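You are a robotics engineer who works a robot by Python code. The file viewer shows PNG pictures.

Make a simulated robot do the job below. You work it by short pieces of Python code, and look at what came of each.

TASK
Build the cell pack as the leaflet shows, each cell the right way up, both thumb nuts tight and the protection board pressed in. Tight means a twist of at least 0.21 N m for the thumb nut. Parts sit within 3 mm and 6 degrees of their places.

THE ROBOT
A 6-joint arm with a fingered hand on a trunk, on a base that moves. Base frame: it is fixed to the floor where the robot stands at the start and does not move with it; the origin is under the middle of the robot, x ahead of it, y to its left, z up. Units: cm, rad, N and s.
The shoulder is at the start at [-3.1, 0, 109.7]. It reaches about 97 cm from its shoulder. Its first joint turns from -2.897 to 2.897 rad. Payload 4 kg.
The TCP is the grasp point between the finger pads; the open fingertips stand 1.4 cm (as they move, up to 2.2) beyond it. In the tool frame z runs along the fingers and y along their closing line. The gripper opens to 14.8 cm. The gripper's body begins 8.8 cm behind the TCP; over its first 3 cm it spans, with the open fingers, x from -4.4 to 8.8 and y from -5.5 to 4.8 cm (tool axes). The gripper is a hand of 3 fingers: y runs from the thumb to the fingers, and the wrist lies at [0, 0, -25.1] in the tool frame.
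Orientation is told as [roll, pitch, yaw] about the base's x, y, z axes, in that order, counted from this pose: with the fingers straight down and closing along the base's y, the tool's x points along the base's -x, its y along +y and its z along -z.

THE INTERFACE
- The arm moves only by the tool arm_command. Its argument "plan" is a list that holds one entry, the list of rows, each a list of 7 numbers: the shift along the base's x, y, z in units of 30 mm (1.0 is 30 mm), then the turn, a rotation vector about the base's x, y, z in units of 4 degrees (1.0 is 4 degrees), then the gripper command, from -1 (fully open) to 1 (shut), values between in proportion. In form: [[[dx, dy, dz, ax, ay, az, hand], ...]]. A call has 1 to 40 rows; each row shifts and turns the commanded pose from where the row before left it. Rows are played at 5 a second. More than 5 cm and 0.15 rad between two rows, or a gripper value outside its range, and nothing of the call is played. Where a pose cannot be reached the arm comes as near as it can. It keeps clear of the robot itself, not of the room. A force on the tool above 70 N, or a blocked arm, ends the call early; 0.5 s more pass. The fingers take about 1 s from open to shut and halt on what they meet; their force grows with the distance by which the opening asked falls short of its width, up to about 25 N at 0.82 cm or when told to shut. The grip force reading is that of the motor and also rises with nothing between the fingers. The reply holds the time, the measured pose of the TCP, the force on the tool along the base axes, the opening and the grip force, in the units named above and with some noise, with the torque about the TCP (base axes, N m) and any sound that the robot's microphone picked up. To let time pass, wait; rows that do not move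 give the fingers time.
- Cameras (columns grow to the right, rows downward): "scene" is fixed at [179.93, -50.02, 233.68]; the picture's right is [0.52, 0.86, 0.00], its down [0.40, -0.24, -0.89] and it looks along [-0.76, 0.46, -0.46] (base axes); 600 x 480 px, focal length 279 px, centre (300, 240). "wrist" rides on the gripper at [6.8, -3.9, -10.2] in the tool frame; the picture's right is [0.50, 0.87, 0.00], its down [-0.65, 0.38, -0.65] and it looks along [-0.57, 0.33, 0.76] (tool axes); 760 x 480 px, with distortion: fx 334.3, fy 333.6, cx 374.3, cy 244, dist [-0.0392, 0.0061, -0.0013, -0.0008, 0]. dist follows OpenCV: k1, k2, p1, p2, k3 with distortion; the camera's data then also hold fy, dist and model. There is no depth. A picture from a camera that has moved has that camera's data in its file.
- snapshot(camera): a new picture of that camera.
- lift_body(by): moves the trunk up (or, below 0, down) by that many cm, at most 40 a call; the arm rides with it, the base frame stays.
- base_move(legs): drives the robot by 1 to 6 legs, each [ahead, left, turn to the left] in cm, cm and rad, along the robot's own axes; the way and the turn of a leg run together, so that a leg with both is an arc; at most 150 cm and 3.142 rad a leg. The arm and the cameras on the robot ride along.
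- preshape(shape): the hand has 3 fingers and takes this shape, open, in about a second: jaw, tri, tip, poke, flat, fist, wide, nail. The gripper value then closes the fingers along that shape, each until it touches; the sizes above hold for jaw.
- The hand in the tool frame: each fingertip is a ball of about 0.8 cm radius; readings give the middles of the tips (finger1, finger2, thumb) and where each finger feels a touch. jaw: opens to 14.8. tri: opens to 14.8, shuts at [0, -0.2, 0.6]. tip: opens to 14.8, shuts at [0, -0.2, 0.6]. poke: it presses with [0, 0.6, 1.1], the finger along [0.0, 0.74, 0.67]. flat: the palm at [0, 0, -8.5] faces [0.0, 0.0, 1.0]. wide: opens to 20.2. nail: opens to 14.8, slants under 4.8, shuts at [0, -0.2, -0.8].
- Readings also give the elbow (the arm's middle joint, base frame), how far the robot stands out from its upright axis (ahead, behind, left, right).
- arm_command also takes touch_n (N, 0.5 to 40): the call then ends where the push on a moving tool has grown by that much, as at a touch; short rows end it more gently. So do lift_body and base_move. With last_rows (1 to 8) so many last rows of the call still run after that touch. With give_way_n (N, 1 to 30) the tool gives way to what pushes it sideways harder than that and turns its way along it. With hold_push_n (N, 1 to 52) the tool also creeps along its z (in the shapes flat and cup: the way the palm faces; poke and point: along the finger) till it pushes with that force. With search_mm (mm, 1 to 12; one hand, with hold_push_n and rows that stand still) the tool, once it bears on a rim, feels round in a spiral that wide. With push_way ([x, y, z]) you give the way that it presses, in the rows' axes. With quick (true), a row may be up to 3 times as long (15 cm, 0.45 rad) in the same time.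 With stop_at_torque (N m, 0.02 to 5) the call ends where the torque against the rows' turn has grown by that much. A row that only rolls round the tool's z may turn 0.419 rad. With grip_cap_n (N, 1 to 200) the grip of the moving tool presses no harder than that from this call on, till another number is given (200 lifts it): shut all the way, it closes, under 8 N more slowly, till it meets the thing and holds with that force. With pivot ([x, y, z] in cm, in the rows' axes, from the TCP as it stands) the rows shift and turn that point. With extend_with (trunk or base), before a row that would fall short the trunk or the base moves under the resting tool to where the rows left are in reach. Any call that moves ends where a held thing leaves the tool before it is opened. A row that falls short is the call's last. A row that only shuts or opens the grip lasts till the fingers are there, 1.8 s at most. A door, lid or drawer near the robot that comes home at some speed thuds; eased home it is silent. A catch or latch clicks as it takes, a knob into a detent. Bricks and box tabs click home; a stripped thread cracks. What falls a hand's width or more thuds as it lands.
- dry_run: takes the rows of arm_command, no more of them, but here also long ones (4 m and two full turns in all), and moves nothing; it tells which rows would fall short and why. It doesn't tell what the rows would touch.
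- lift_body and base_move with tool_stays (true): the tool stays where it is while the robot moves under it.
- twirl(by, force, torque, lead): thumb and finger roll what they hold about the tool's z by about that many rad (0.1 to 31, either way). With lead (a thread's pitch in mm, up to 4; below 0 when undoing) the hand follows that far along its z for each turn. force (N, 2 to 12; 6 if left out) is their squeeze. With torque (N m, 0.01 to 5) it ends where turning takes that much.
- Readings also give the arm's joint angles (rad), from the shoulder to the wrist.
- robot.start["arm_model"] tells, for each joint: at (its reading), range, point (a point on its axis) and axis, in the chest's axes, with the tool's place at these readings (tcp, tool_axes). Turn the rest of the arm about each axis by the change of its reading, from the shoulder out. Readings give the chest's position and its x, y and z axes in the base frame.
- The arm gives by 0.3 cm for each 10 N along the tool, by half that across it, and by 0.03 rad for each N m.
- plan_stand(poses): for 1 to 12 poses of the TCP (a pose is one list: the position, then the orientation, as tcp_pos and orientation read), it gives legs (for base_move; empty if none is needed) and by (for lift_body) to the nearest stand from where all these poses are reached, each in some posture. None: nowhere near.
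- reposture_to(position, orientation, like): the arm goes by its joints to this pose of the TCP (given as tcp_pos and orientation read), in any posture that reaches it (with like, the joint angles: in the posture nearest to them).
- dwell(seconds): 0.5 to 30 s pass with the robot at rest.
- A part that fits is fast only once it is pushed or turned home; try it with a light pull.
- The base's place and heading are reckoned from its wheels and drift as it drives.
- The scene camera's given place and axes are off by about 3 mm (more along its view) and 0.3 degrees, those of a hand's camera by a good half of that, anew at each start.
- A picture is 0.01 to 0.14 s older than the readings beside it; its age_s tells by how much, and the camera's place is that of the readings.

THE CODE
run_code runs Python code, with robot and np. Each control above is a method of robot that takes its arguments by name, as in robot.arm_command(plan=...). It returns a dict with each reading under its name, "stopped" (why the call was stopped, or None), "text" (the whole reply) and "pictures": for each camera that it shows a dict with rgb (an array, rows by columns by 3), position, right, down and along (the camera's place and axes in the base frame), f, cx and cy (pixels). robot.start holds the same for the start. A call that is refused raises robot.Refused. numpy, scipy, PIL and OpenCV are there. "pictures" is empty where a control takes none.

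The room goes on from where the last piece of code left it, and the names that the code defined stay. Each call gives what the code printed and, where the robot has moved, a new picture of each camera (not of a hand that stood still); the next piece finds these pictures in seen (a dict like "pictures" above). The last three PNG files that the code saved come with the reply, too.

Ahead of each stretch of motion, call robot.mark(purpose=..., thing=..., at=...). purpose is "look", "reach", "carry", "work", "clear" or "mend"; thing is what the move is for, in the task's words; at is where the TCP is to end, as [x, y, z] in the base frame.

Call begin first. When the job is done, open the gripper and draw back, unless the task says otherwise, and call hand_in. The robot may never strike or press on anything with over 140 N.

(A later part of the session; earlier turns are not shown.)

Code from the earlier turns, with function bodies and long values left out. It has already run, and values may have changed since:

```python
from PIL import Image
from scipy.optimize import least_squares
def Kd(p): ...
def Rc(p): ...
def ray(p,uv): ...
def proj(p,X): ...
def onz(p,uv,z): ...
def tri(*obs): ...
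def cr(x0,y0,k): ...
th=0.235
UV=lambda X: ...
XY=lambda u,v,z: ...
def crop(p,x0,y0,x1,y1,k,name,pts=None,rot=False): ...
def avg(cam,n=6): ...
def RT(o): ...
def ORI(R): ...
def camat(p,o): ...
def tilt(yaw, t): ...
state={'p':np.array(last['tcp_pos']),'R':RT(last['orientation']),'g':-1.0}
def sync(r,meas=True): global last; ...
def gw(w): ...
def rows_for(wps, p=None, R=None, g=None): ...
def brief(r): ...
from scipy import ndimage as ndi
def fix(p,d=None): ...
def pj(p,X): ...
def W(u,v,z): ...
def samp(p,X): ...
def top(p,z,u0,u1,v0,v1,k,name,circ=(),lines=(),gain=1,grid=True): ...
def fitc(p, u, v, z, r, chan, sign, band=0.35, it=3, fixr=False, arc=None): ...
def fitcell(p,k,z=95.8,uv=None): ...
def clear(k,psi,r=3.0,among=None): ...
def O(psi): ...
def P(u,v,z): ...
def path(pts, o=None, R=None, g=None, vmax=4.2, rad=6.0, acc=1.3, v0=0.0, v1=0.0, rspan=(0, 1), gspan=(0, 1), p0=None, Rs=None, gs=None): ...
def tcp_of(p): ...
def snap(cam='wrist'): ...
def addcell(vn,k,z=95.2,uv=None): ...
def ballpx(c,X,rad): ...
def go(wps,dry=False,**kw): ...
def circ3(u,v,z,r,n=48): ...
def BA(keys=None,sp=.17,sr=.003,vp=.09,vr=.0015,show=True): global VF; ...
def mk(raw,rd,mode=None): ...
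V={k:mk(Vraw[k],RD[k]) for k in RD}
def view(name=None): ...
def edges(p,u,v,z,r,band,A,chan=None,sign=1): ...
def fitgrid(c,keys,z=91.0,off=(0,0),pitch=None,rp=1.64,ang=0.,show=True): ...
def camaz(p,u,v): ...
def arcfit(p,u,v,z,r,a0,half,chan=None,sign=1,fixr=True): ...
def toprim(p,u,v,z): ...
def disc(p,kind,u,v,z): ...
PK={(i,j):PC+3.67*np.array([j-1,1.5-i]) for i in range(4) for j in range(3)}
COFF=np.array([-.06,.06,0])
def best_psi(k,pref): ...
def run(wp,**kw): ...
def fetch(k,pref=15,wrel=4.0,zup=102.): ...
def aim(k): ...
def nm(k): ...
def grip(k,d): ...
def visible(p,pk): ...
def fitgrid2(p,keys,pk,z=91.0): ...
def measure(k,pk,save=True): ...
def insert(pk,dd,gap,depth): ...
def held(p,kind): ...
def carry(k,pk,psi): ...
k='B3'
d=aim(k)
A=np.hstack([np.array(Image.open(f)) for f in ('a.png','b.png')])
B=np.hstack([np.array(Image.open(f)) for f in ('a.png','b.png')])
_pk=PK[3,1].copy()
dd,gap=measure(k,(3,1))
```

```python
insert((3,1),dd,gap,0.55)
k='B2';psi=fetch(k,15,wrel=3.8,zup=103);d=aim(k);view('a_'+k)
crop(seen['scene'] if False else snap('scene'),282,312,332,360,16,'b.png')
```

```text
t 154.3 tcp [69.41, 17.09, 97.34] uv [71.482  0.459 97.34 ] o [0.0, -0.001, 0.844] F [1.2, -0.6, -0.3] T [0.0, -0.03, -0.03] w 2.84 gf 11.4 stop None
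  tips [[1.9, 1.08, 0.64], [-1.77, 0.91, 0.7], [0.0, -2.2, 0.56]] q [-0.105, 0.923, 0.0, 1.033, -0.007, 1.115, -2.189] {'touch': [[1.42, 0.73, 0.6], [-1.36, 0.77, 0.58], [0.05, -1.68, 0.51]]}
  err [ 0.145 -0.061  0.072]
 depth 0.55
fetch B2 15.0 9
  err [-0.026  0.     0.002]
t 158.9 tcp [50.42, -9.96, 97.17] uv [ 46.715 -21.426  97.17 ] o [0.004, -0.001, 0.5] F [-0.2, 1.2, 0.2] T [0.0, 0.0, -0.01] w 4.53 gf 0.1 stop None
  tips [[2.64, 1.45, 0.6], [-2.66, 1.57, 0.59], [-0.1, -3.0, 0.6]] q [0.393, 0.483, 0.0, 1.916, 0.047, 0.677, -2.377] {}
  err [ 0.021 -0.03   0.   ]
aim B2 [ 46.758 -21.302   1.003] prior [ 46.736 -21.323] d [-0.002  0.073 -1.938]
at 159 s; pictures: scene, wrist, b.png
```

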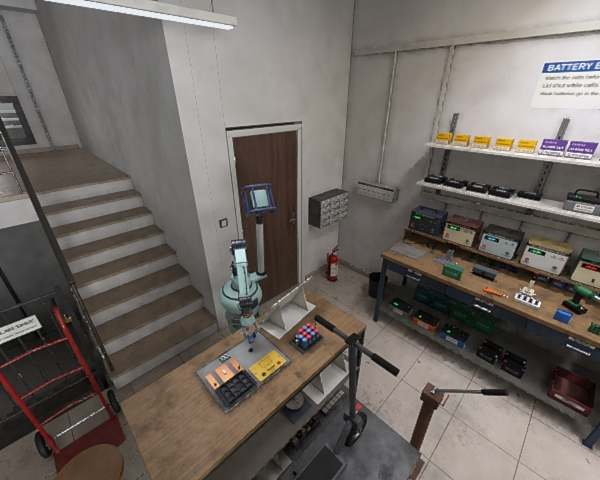

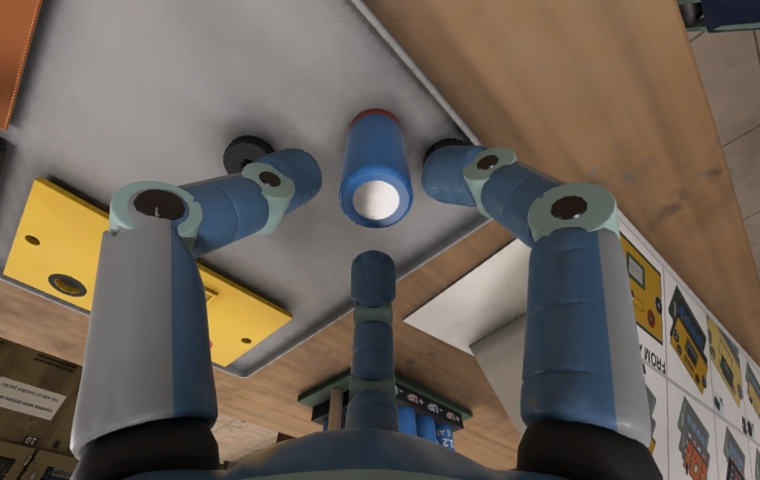

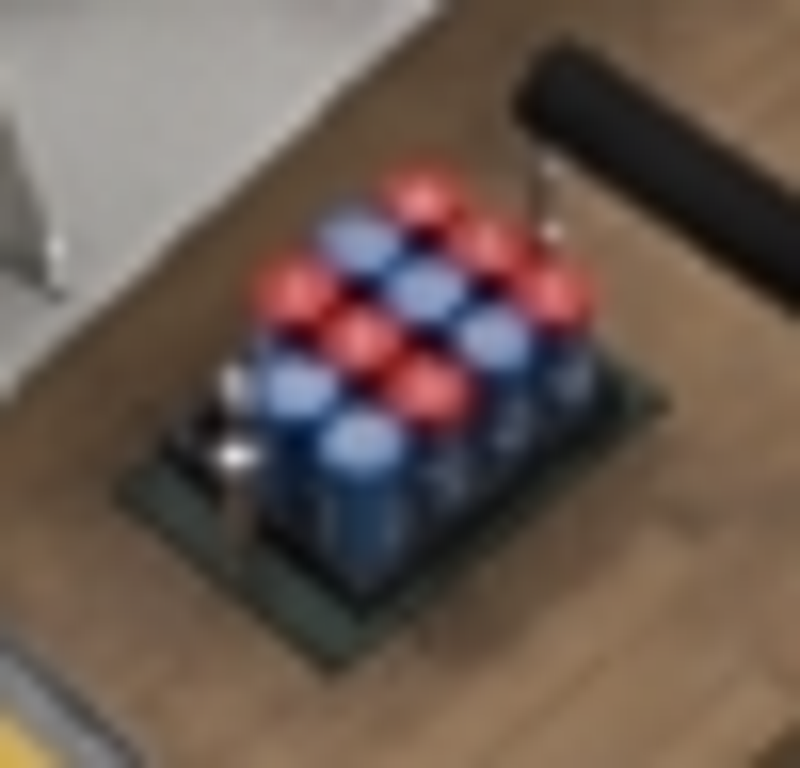

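```python
grip(k,d);carry(k,(3,0),15);c=view('p30');dd,gap=measure(k,(3,0))
```

```text
t 161.2 tcp [50.29, -9.77, 95.13] uv [ 46.633 -21.211  95.13 ] o [0.002, -0.001, 0.5] F [1.3, 0.0, 0.5] T [-0.03, -0.03, 0.01] w 2.84 gf 12.3 stop None
  tips [[1.91, 1.03, 0.47], [-1.9, 1.06, 0.59], [-0.01, -2.14, 0.49]] q [0.386, 0.522, 0.0, 1.927, 0.049, 0.63, -2.375] {'touch': [[1.46, 0.85, 0.56], [-1.46, 0.82, 0.55], [-0.07, -1.59, 0.52]]}
  err [-0.059  0.112 -0.102]
t 164.6 tcp [65.7, 15.99, 98.9] uv [67.617  0.253 98.9  ] o [0.002, -0.001, 0.5] F [0.2, -0.2, -1.9] T [0.0, -0.02, -0.01] w 2.85 gf 11.6 stop None
  tips [[1.91, 1.03, 0.47], [-1.8, 1.09, 0.53], [-0.01, -2.14, 0.49]] q [-0.101, 0.789, 0.0, 1.251, -0.005, 1.031, -1.848] {'touch': [[1.38, 0.82, 0.5], [-1.39, 0.83, 0.58], [-0.06, -1.59, 0.46]]}
  err [ 0.03  -0.009 -0.35 ]
held top [67.54   0.122 99.164] bottom [67.537  0.185  1.6   41.     0.003] tcp [67.554  0.236 98.975] | pocket [67.659  0.308] 91.89 41 0.006 prior [67.71   0.415] [(3, 0)]
 corr [0.122 0.123] gap 0.2751137273968425
at 165 s; pictures: scene, wrist, a.png
```

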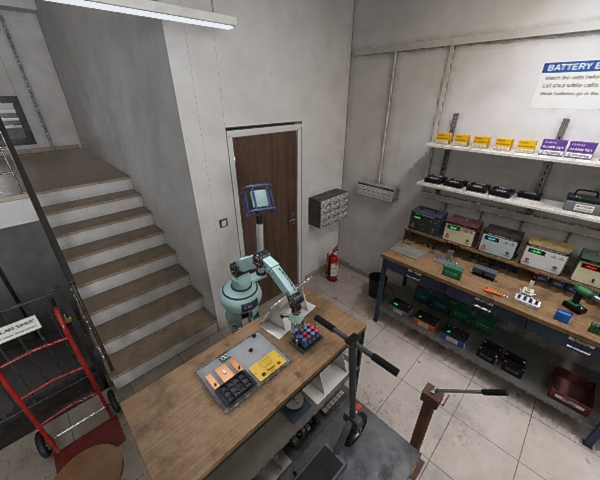

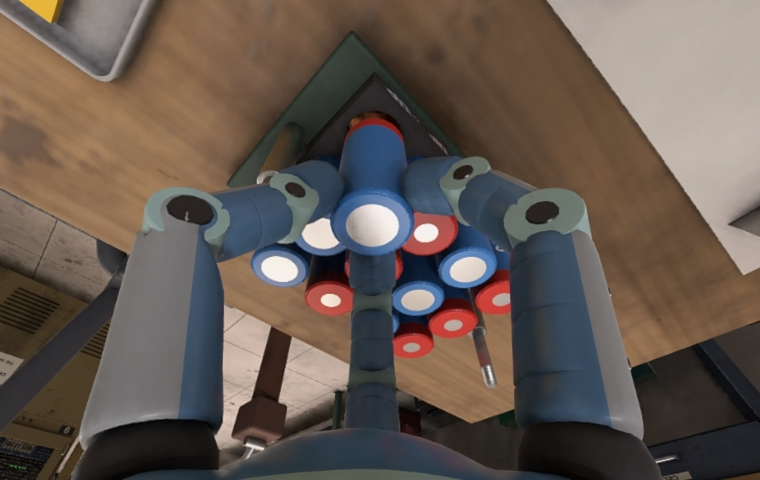

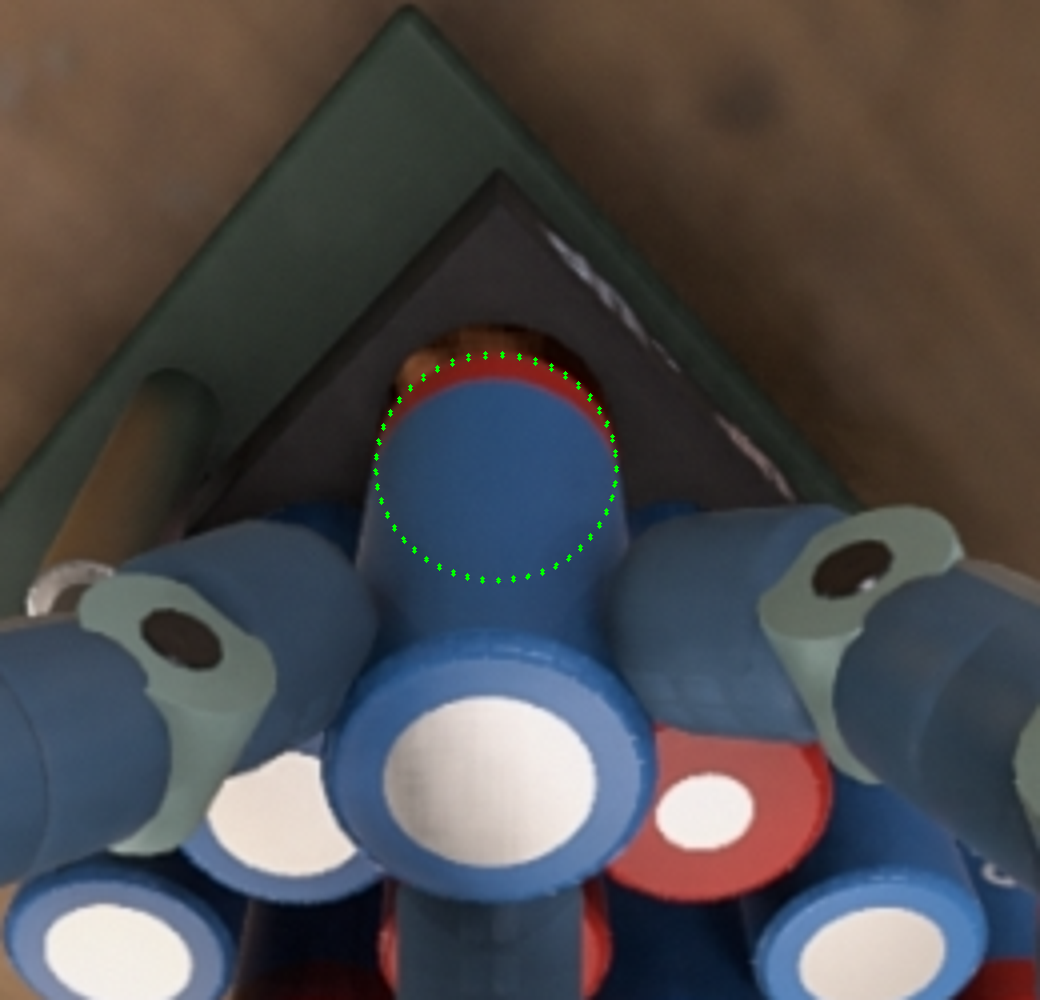

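```python
p=fix(c);cc=cr(250,30,4)
E=np.array([UV(onz(p,cc(*q),91.03))[:2] for q in [(395,378),(420,349),(455,330),(497,323),(540,330),(575,352),(600,385)]])
s=least_squares(lambda y:np.linalg.norm(E-y,axis=1)-1.647,PK[3,0]);print(s.x,s.fun)
a0=camaz(p,*s.x);E=edges(p,*s.x,91.03,1.647,.11,a0+np.radians(np.linspace(-55,55,40)))
s2=least_squares(lambda y:np.linalg.norm(E-y,axis=1)-1.647,s.x,loss='cauchy',f_scale=.02);print(s2.x,len(E))
for q in [(3,2),(2,2),(1,1),(1,0),(0,1),(0,2),(2,0)]:
    f=disc(p,'RB'[q[0]%2],*PK[q],96.07);print(q,np.array(f[:2])-PK[q],round(f[2],3))
top(c,91.03,63,72,-6,5,80,'b.png',circ=[(*s2.x,1.647)],gain=1.6)
```

```text
[67.598  0.249] [-0.     0.003 -0.006 -0.006  0.011  0.002 -0.007]
[67.601  0.247] 40
(3, 2) [ 0.03  -0.104] 1.016
(2, 2) [ 0.056 -0.034] 0.612
(1, 1) [-0.024  0.036] 1.01
(1, 0) [-0.043 -0.012] 1.01
(0, 1) [-0.023  0.019] 0.618
(0, 2) [0.008 0.097] 0.611
(2, 0) [-0.066 -0.057] 0.61
at 165 s; pictures: b.png
```

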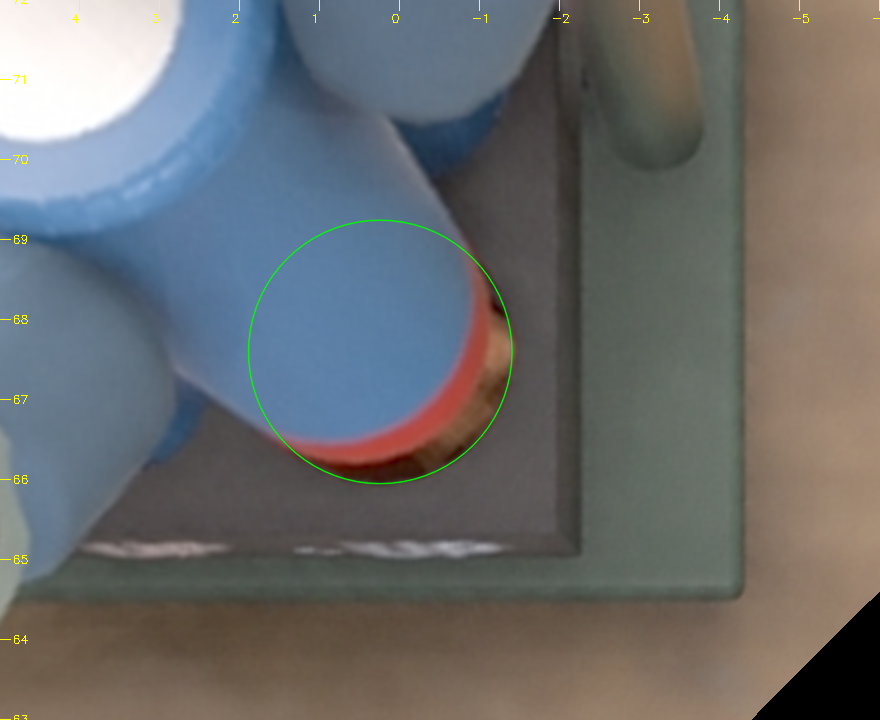

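```python
insert((3,0),np.array([.07,.07]),1.13,0.95)
print(list(V))
for vn,f in (('a_R5','a.png'),('a_R6','b.png'),('a_B4','c.png')): Image.fromarray(V[vn]['rgb']).resize((1520,960),Image.BICUBIC).save(f)
```

```text
t 166.4 tcp [65.85, 16.18, 97.08] uv [67.807  0.403 97.08 ] o [0.004, -0.001, 0.5] F [-0.7, 0.5, -1.5] T [0.0, 0.0, -0.04] w 2.91 gf 11.7 stop None
  tips [[1.77, 1.06, 0.43], [-1.96, 1.13, 0.57], [0.09, -2.0, 0.5]] q [-0.101, 0.815, 0.0, 1.258, -0.003, 0.998, -1.848] {'touch': [[1.44, 0.96, 0.54], [-1.4, 0.89, 0.62], [0.01, -1.62, 0.42]]}
  err [ 0.15   0.071 -0.09 ]
 depth 0.95
['3', '4', '5', '6', '7', '8', '9', '10', 'a_B6', 'p11', 'a_B5', 'a_R1', 'a_R5', 'a_R6', 'p20', 'a_B4', 'p32', 'a_B3', 'p31', 'a_B2', 'p30']
at 166 s; pictures: scene, wrist, a.png, b.png, c.png
```

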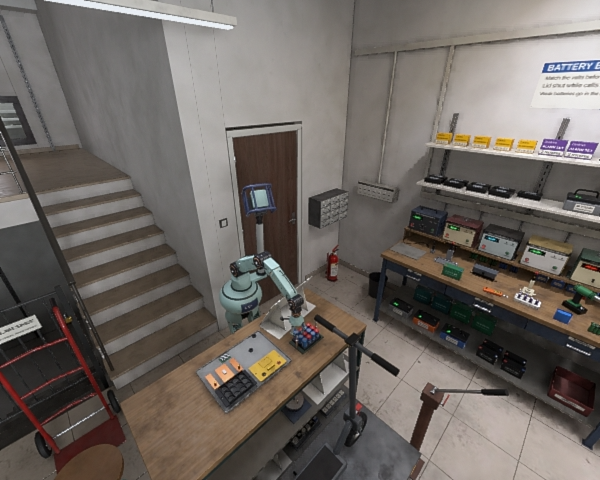

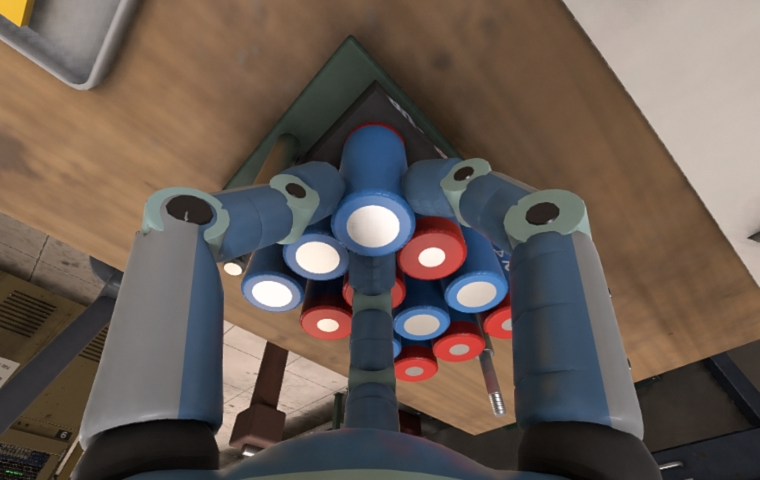

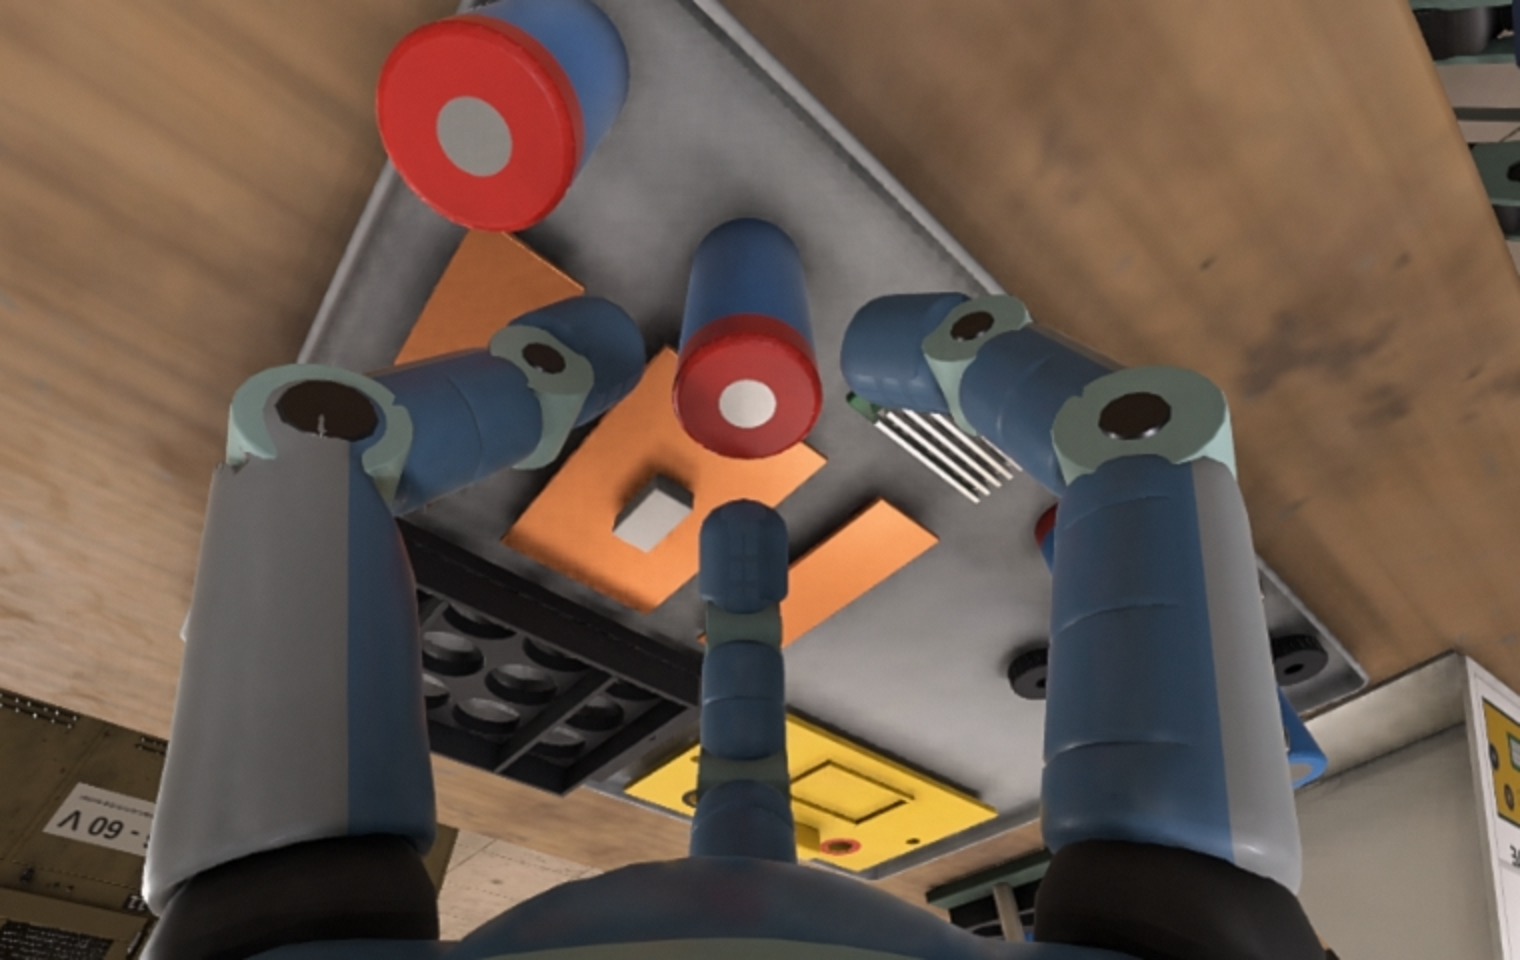

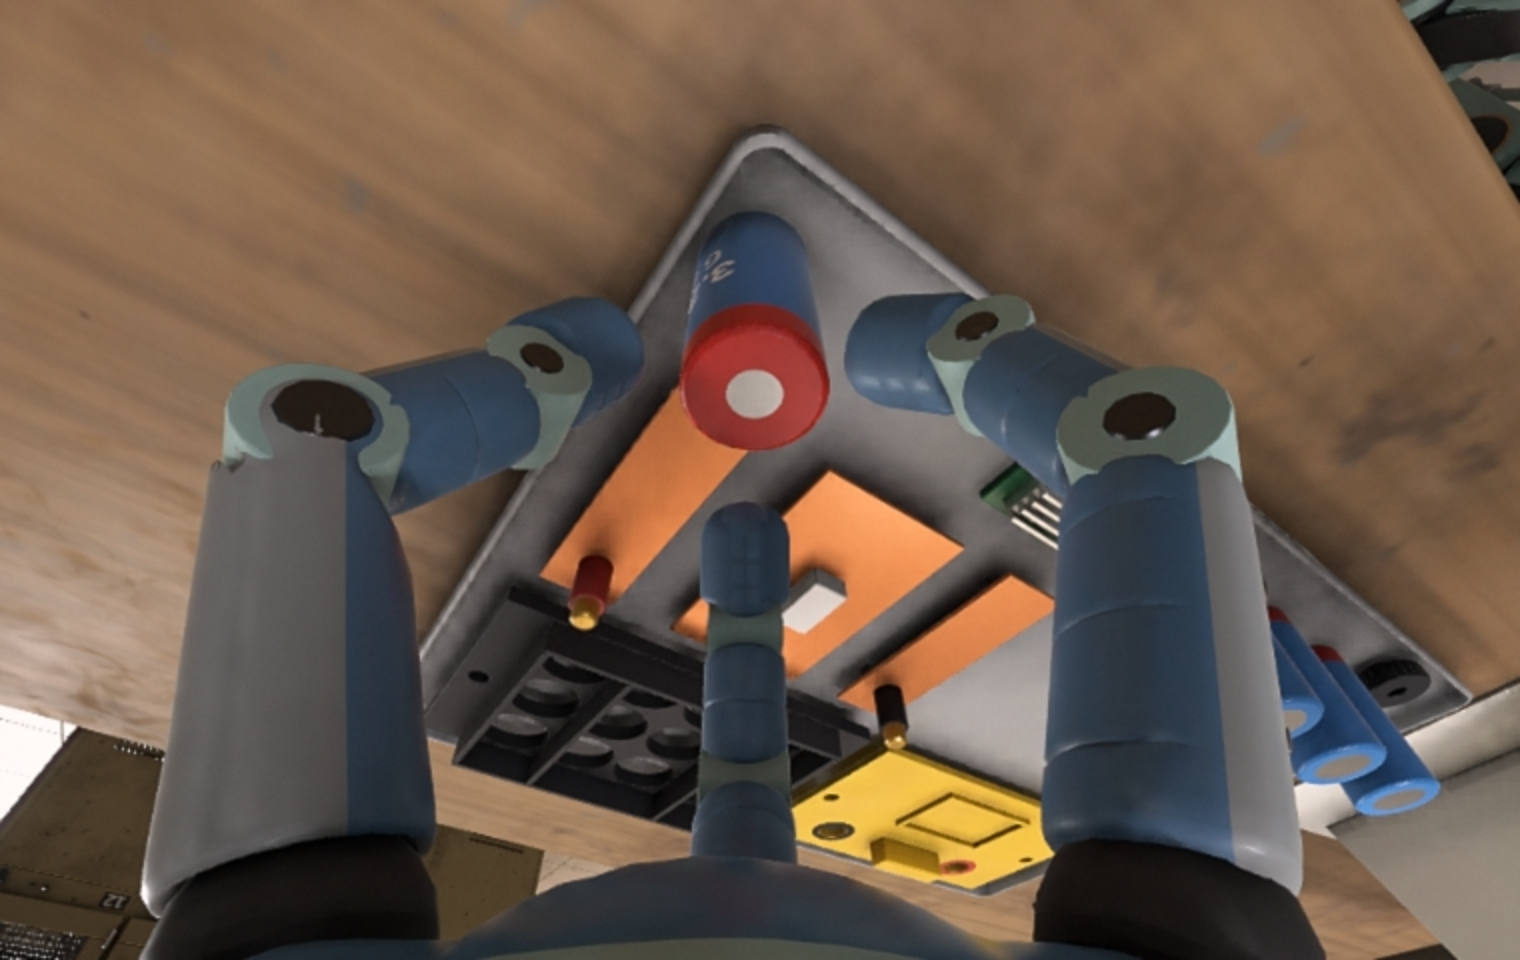

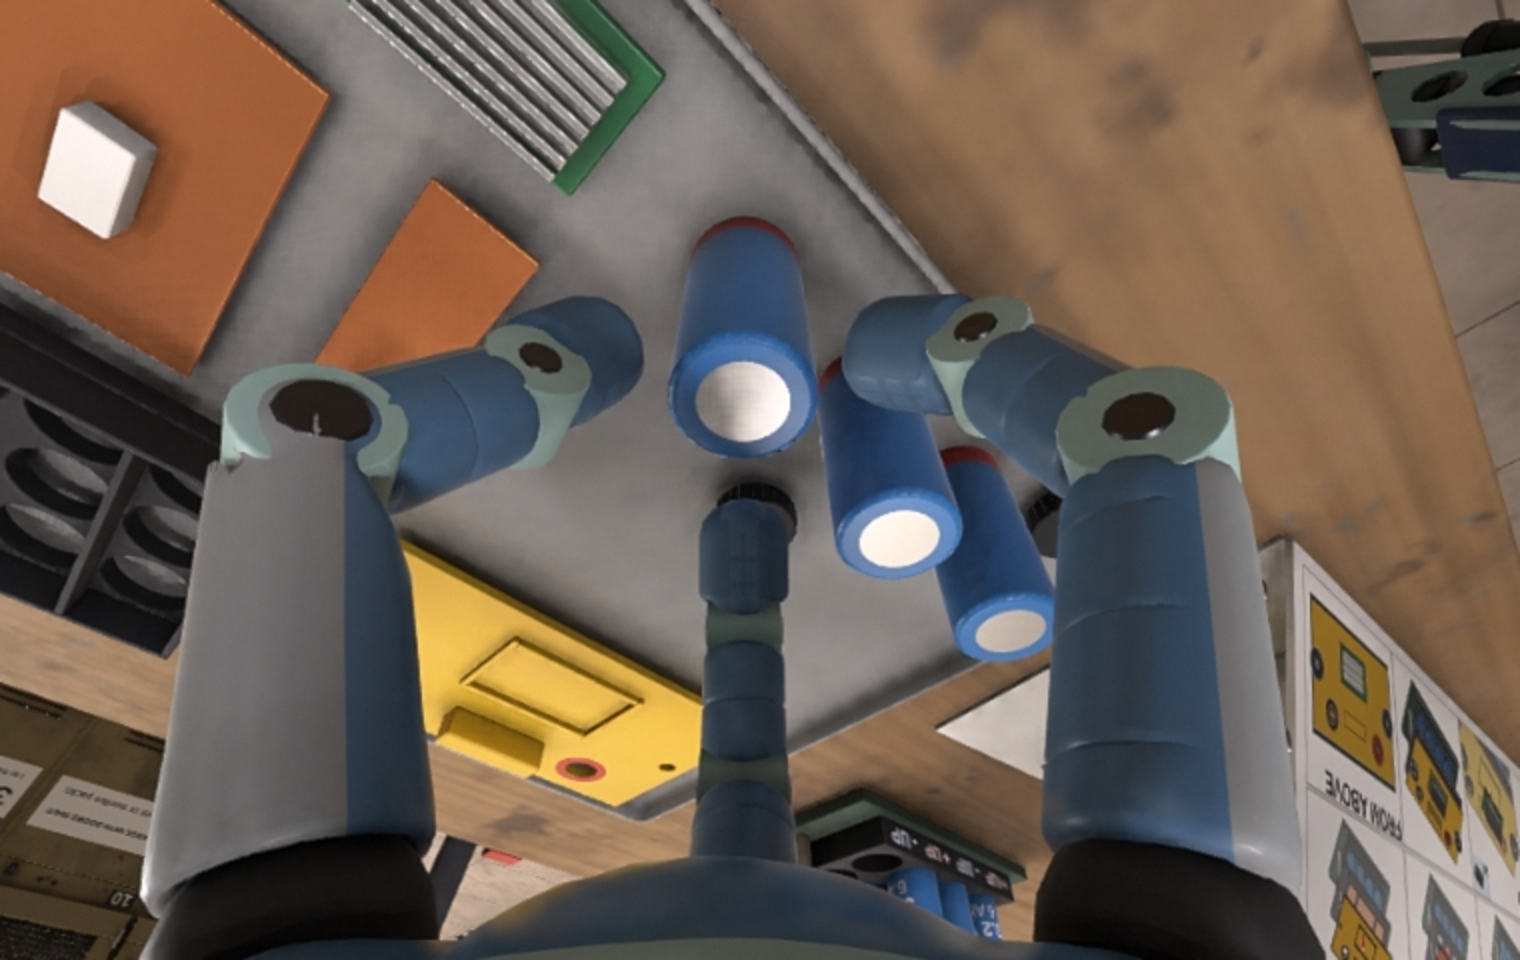

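```python
def tops(views,z,u0,u1,v0,v1,k,name,cols=2,**kw):
    ims=[]
    for vn in views:
        top(V[vn] if isinstance(vn,str) else vn,z,u0,u1,v0,v1,k,'_t.png',**kw);ims.append(np.array(Image.open('_t.png')))
    while len(ims)%cols: ims.append(ims[0]*0)
    import os;os.remove('_t.png')
    Image.fromarray(np.vstack([np.hstack(ims[i:i+cols]) for i in range(0,len(ims),cols)])).save(name)
tops(['3','a_R6','a_B6','a_B5'],89.1,61,79,-58,-34,32,'a.png',gain=1.9)
tops(['3','a_R6','a_B6','a_B5'],90.8,61,79,-58,-34,32,'b.png',gain=1.9)
```

```text
at 166 s; pictures: a.png, b.png
```

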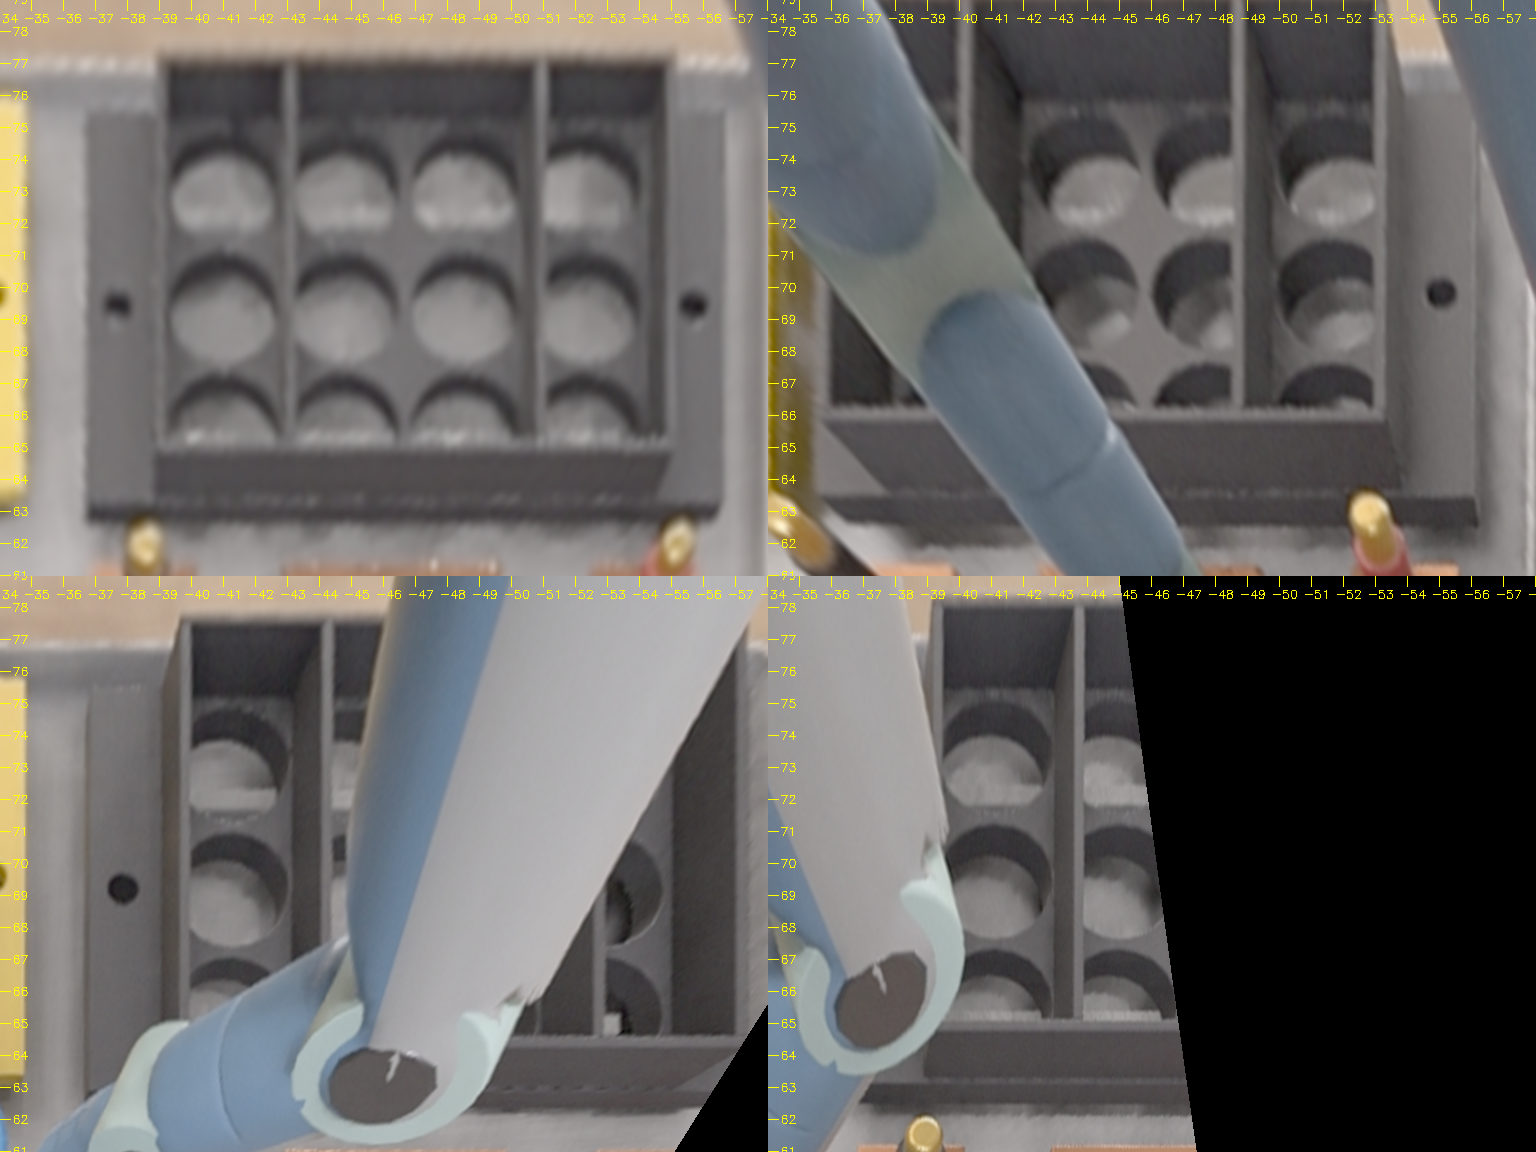

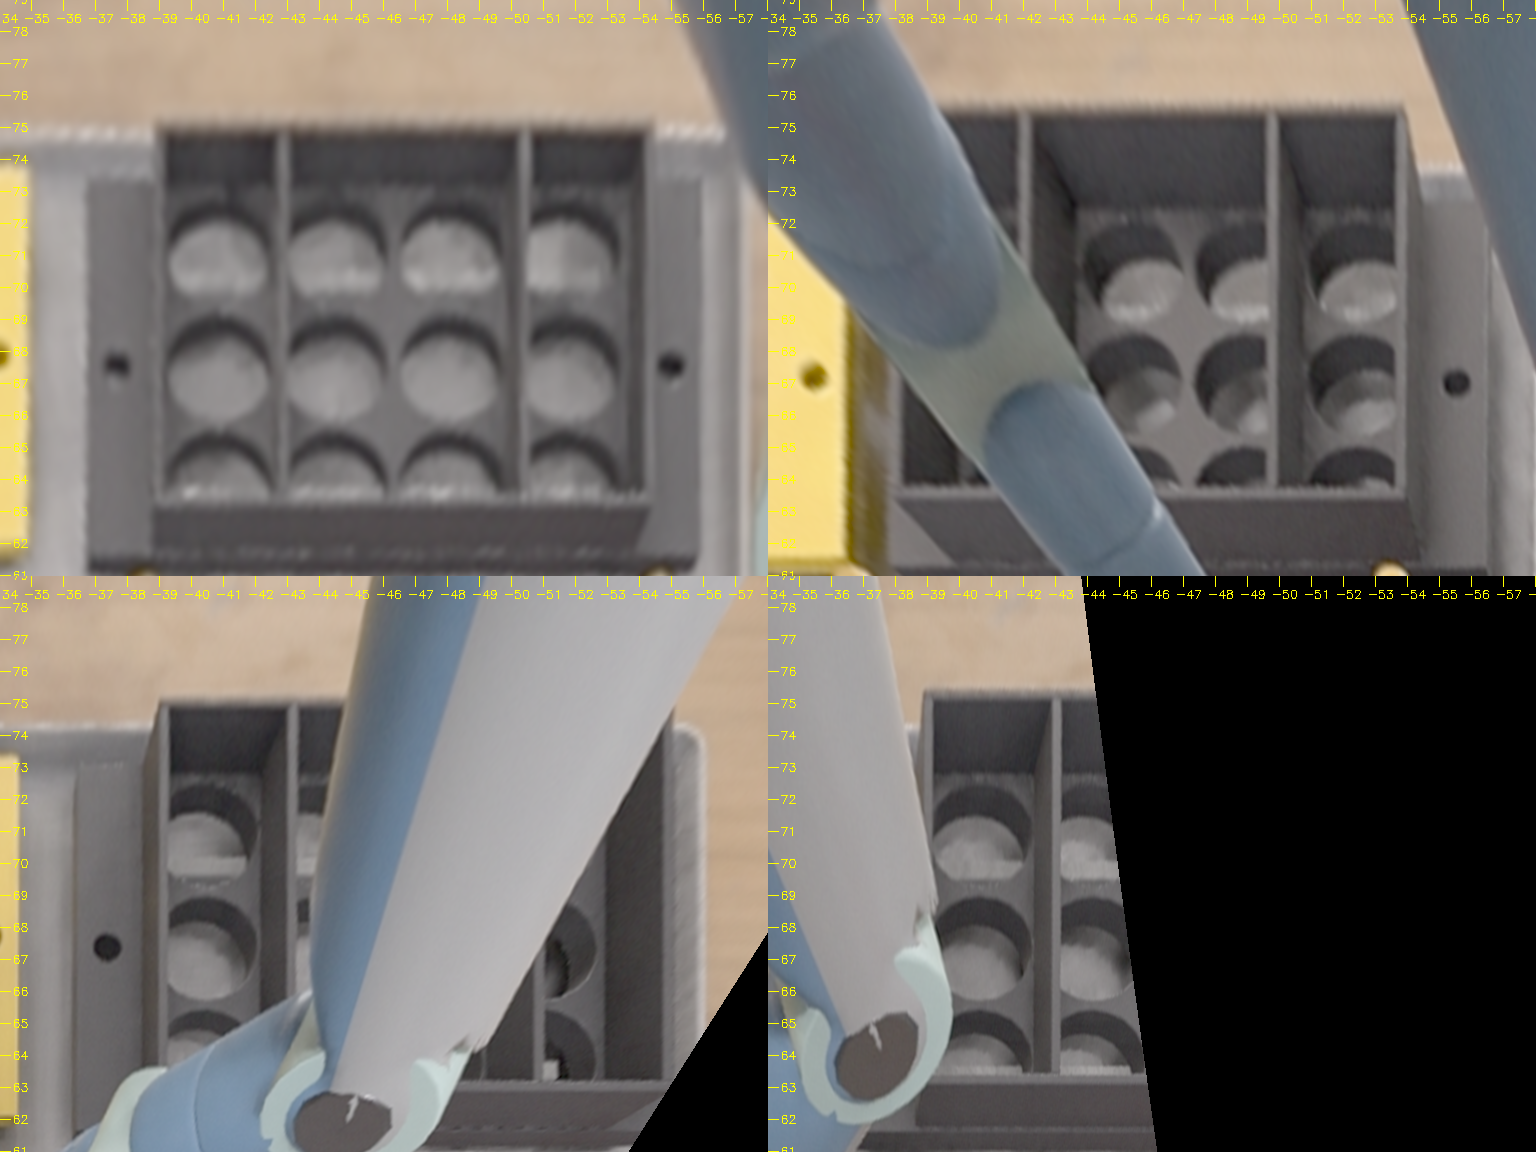

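```python
robot.mark(purpose="clear",thing="cell",at=list(P(67.7,.3,103)))
go([dict(g=gw(3.9),n=1)],quiet=True)
cur=UV(state['p'])
robot.mark(purpose="reach",thing="top holder",at=list(P(67.6,-46.5,90.9)))
wp=path([P(cur[0],cur[1],103.5),P(67.8,-14,103.5),P(67.85,-28.1,98)],o=O(-90),g=gw(11.0),rad=[2.5,6],rspan=(.25,1),gspan=(.3,.9),vmax=4.0)
r=run(wp);cA=view('h0')
p_before=np.array(r['tcp_pos']);b0=r['robot x, y, heading']
r=robot.base_move(legs=[[1.95,-18.0,0.0]]);print(r['stopped'],r['robot x, y, heading']);sync(r);brief(r)
state['R']=RT([0,0,th-np.pi/2+(r['robot x, y, heading'][2]-b0[2])])
sh=np.array(r['chest position'])+3*np.array(r['chest axes'][0]);print('shoulder',UV(sh))
c=view('h1')
```

```text
err [ 0.15   0.071 -0.09 ]
t 171.8 tcp [72.63, -11.54, 97.84] uv [ 67.947 -28.134  97.84 ] o [0.005, -0.001, -1.339] F [0.1, 0.2, -0.7] T [-0.01, 0.01, 0.01] w 10.84 gf 0.0 stop None
  tips [[5.4, 3.11, 0.59], [-5.39, 3.08, 0.63], [-0.01, -6.29, 0.54]] q [0.326, 1.042, 0.0, 0.784, 0.026, 1.246, -0.449] {}
  err [ 0.097 -0.034 -0.16 ]
None [9.53, -15.51, 0.118]
t 174.1 tcp [76.74, -29.93, 97.86] uv [ 67.662 -46.976  97.86 ] o [0.005, -0.001, -1.341] F [0.0, 0.5, 0.2] T [-0.01, -0.01, -0.03] w 10.85 gf 0.2 stop None
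  tips [[5.4, 3.11, 0.59], [-5.39, 3.08, 0.63], [-0.01, -6.29, 0.54]] q [0.326, 1.04, 0.0, 0.787, 0.026, 1.244, -0.449] {}
shoulder [  5.095 -17.215 116.892]
at 174 s; pictures: scene, wrist
```

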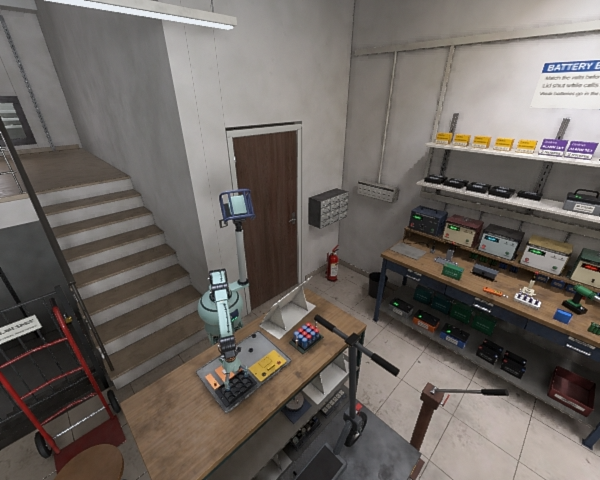

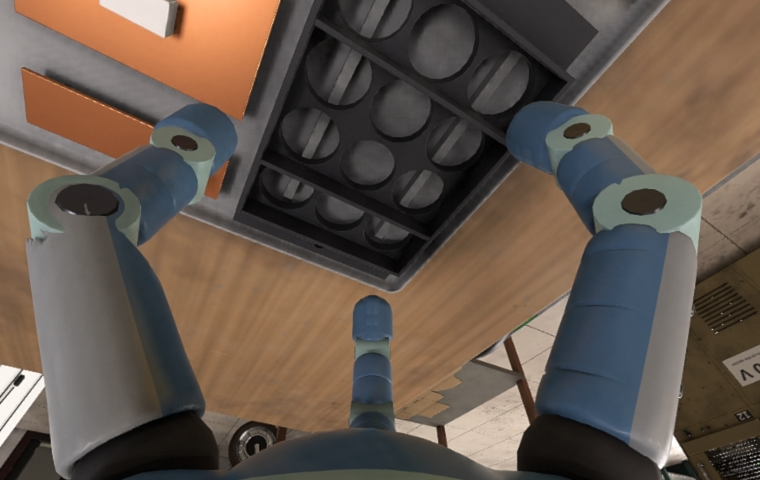

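```python
def gridfit(c,ctr,z,keys,rp=1.647,pitch=3.67,ang=0.,fitr=True,chan=None,sign=1,bands=(.4,.25,.15,.1),thr=None):
    p=fix(c);x=np.array([ctr[0],ctr[1],ang,1.,rp]);A=np.linspace(0,2*np.pi,60,endpoint=False)
    def cen(x,k):
        a=np.array([k[1]-1,1.5-k[0]])*pitch*x[3];return x[:2]+np.array([a[0]-x[2]*a[1],a[1]+x[2]*a[0]])
    for band in bands:
        E={k:edges(p,*cen(x,k),z,x[4]*x[3],band,A,chan,sign) for k in keys}
        s=least_squares(lambda x:np.concatenate([np.linalg.norm(E[k]-cen(x,k),axis=1)-x[4]*x[3] for k in keys]+[[(x[4]-rp)*(.1 if fitr else 50)]]),x,loss='cauchy',f_scale=.02);x=s.x
    cam=UV(p['position']);cc_=cam[:2]+(x[:2]-cam[:2])/x[3];zz=cam[2]-(cam[2]-z)/x[3]
    print('centre',cc_,'z',round(zz,3),'ang',round(x[2],4),'r',round(x[4],3),'n',len(s.fun),'med',np.median(abs(s.fun)).round(3))
    return cc_,zz,x[2]
def gridc(ctr,ang,pitch=3.67):
    out={}
    for k in PK:
        a=np.array([k[1]-1,1.5-k[0]])*pitch;out[k]=ctr+np.array([a[0]-ang*a[1],a[1]+ang*a[0]])
    return out
top(c,89.4,60,78,-58,-34,40,'a.png',gain=1.9,circ=[(*q,1.647) for q in gridc(np.array([69.1,-46.5]),0).values()])
top(c,91.1,60,78,-58,-34,40,'b.png',gain=1.9)
top(cA,89.6,60,78,-48,-20,40,'c.png',gain=1.5)
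```

```text
at 174 s; pictures: a.png, b.png, c.png
```

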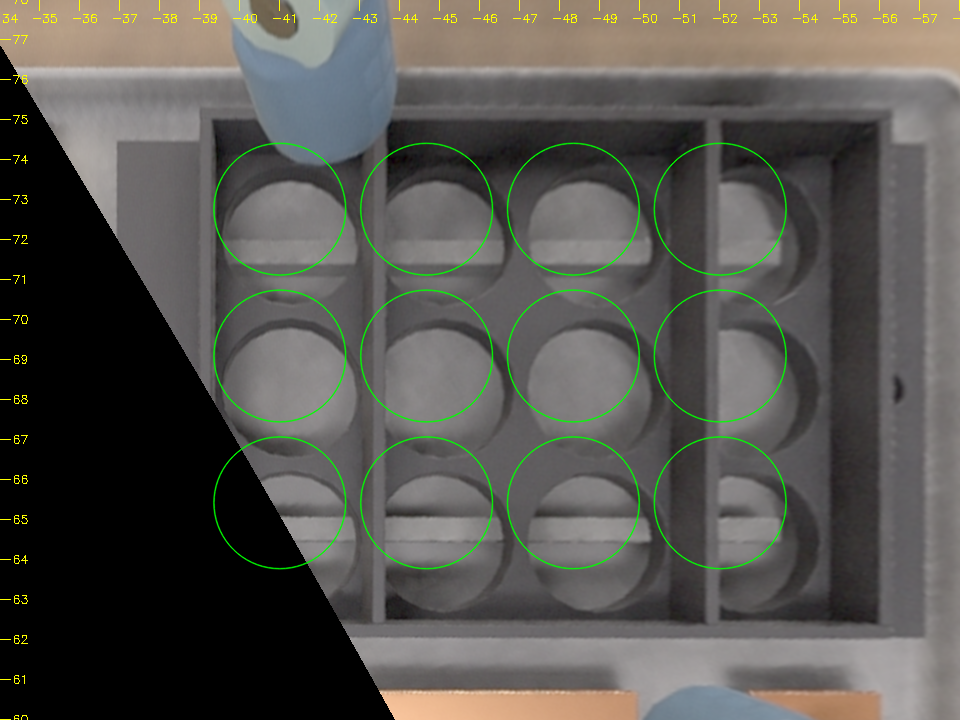

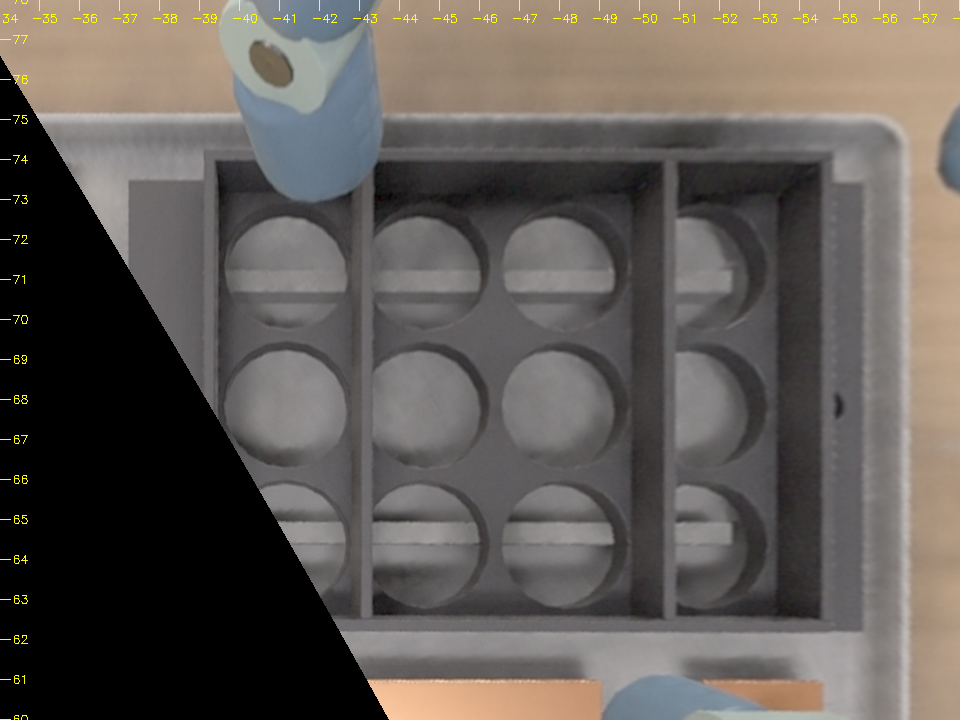

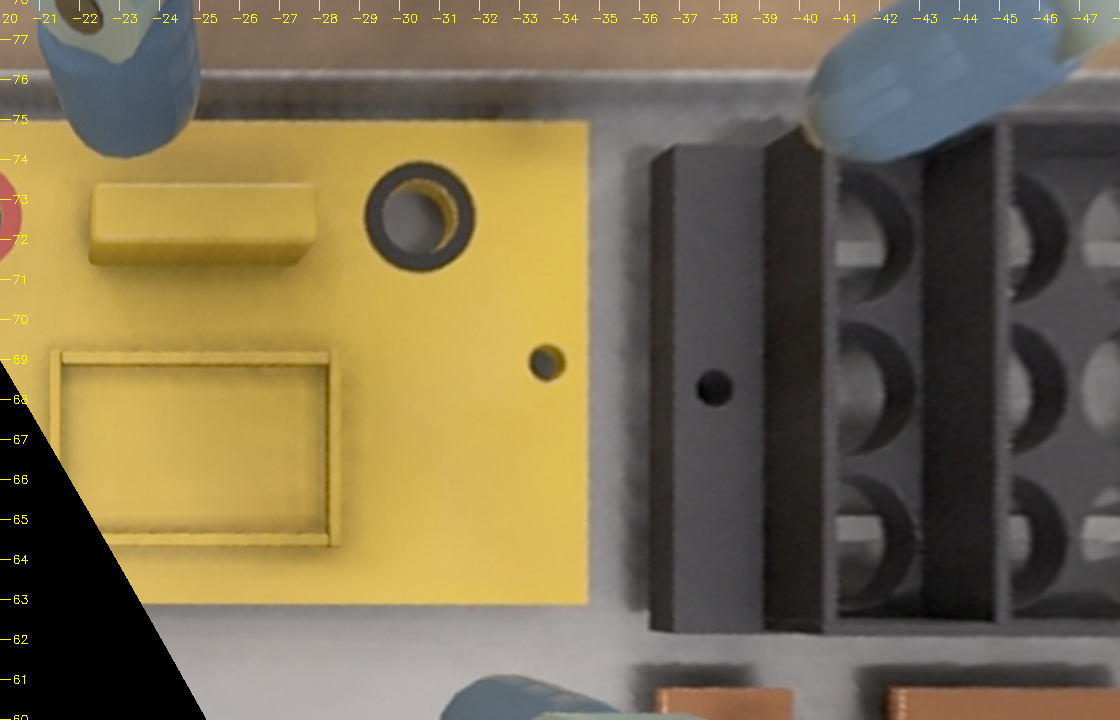

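```python
def fitline(c,a,b,z,band=.25,chan=None,sign=1,n=30,thr=40):
    # straight level edge near a-b; returns points in uv
    p=fix(c);a=np.array(a,float);b=np.array(b,float);t=(b-a)/np.linalg.norm(b-a);nn=np.array([-t[1],t[0]])
    S=a+(b-a)*np.linspace(0,1,n)[:,None];rs=np.linspace(-band,band,41);Q=S[:,None]+rs[None,:,None]*nn
    I=samp(p,W(Q[...,0],Q[...,1],z));G=ndi.gaussian_filter1d(I,1.5,axis=1,order=1,mode='nearest')
    G=np.linalg.norm(G,axis=2) if chan is None else sign*(G@np.array(chan,float))
    G=ndi.uniform_filter1d(G,3,axis=0)
    j0=G.argmax(1);j=np.clip(j0,1,39);i=np.arange(n);A,B,C=G[i,j-1],G[i,j],G[i,j+1]
    re=rs[j]+(rs[1]-rs[0])*np.clip(.5*(A-C)/(A-2*B+C-1e-9),-1,1);ok=(j0>1)&(j0<39)&(B/(rs[1]-rs[0])>thr)
    x=np.linspace(-.5,.5,n)[ok]*np.linalg.norm(b-a)
    s=least_squares(lambda y:y[0]+y[1]*x-re[ok],[np.median(re[ok]),0],loss='cauchy',f_scale=.02)
    return (a+b)/2+s.x[0]*nn,s.x[1],int(ok.sum()),float(np.median(abs(s.fun)))
keys=[k for k in PK if k!=(0,0)]
HC,HZ,HA=gridfit(c,(68.1,-46.7),90.18,keys,bands=(.2,.14,.1,.08))
top(c,HZ,60,78,-58,-34,55,'a.png',gain=1.9,circ=[(*q,1.647) for q in gridc(HC,HA).values()]+[(HC[0],HC[1]-8.8,.46)])
u,v=HC
top(c,91.67,60,78,-58,-34,55,'b.png',gain=1.9,lines=[[(u-6,v+s*3.67),(u+6,v+s*3.67)] for s in (-1,1)])
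```

```text
centre [ 68.095 -46.745] z 90.158 ang -0.0025 r 1.66 n 609 med 0.018
at 174 s; pictures: a.png, b.png
```

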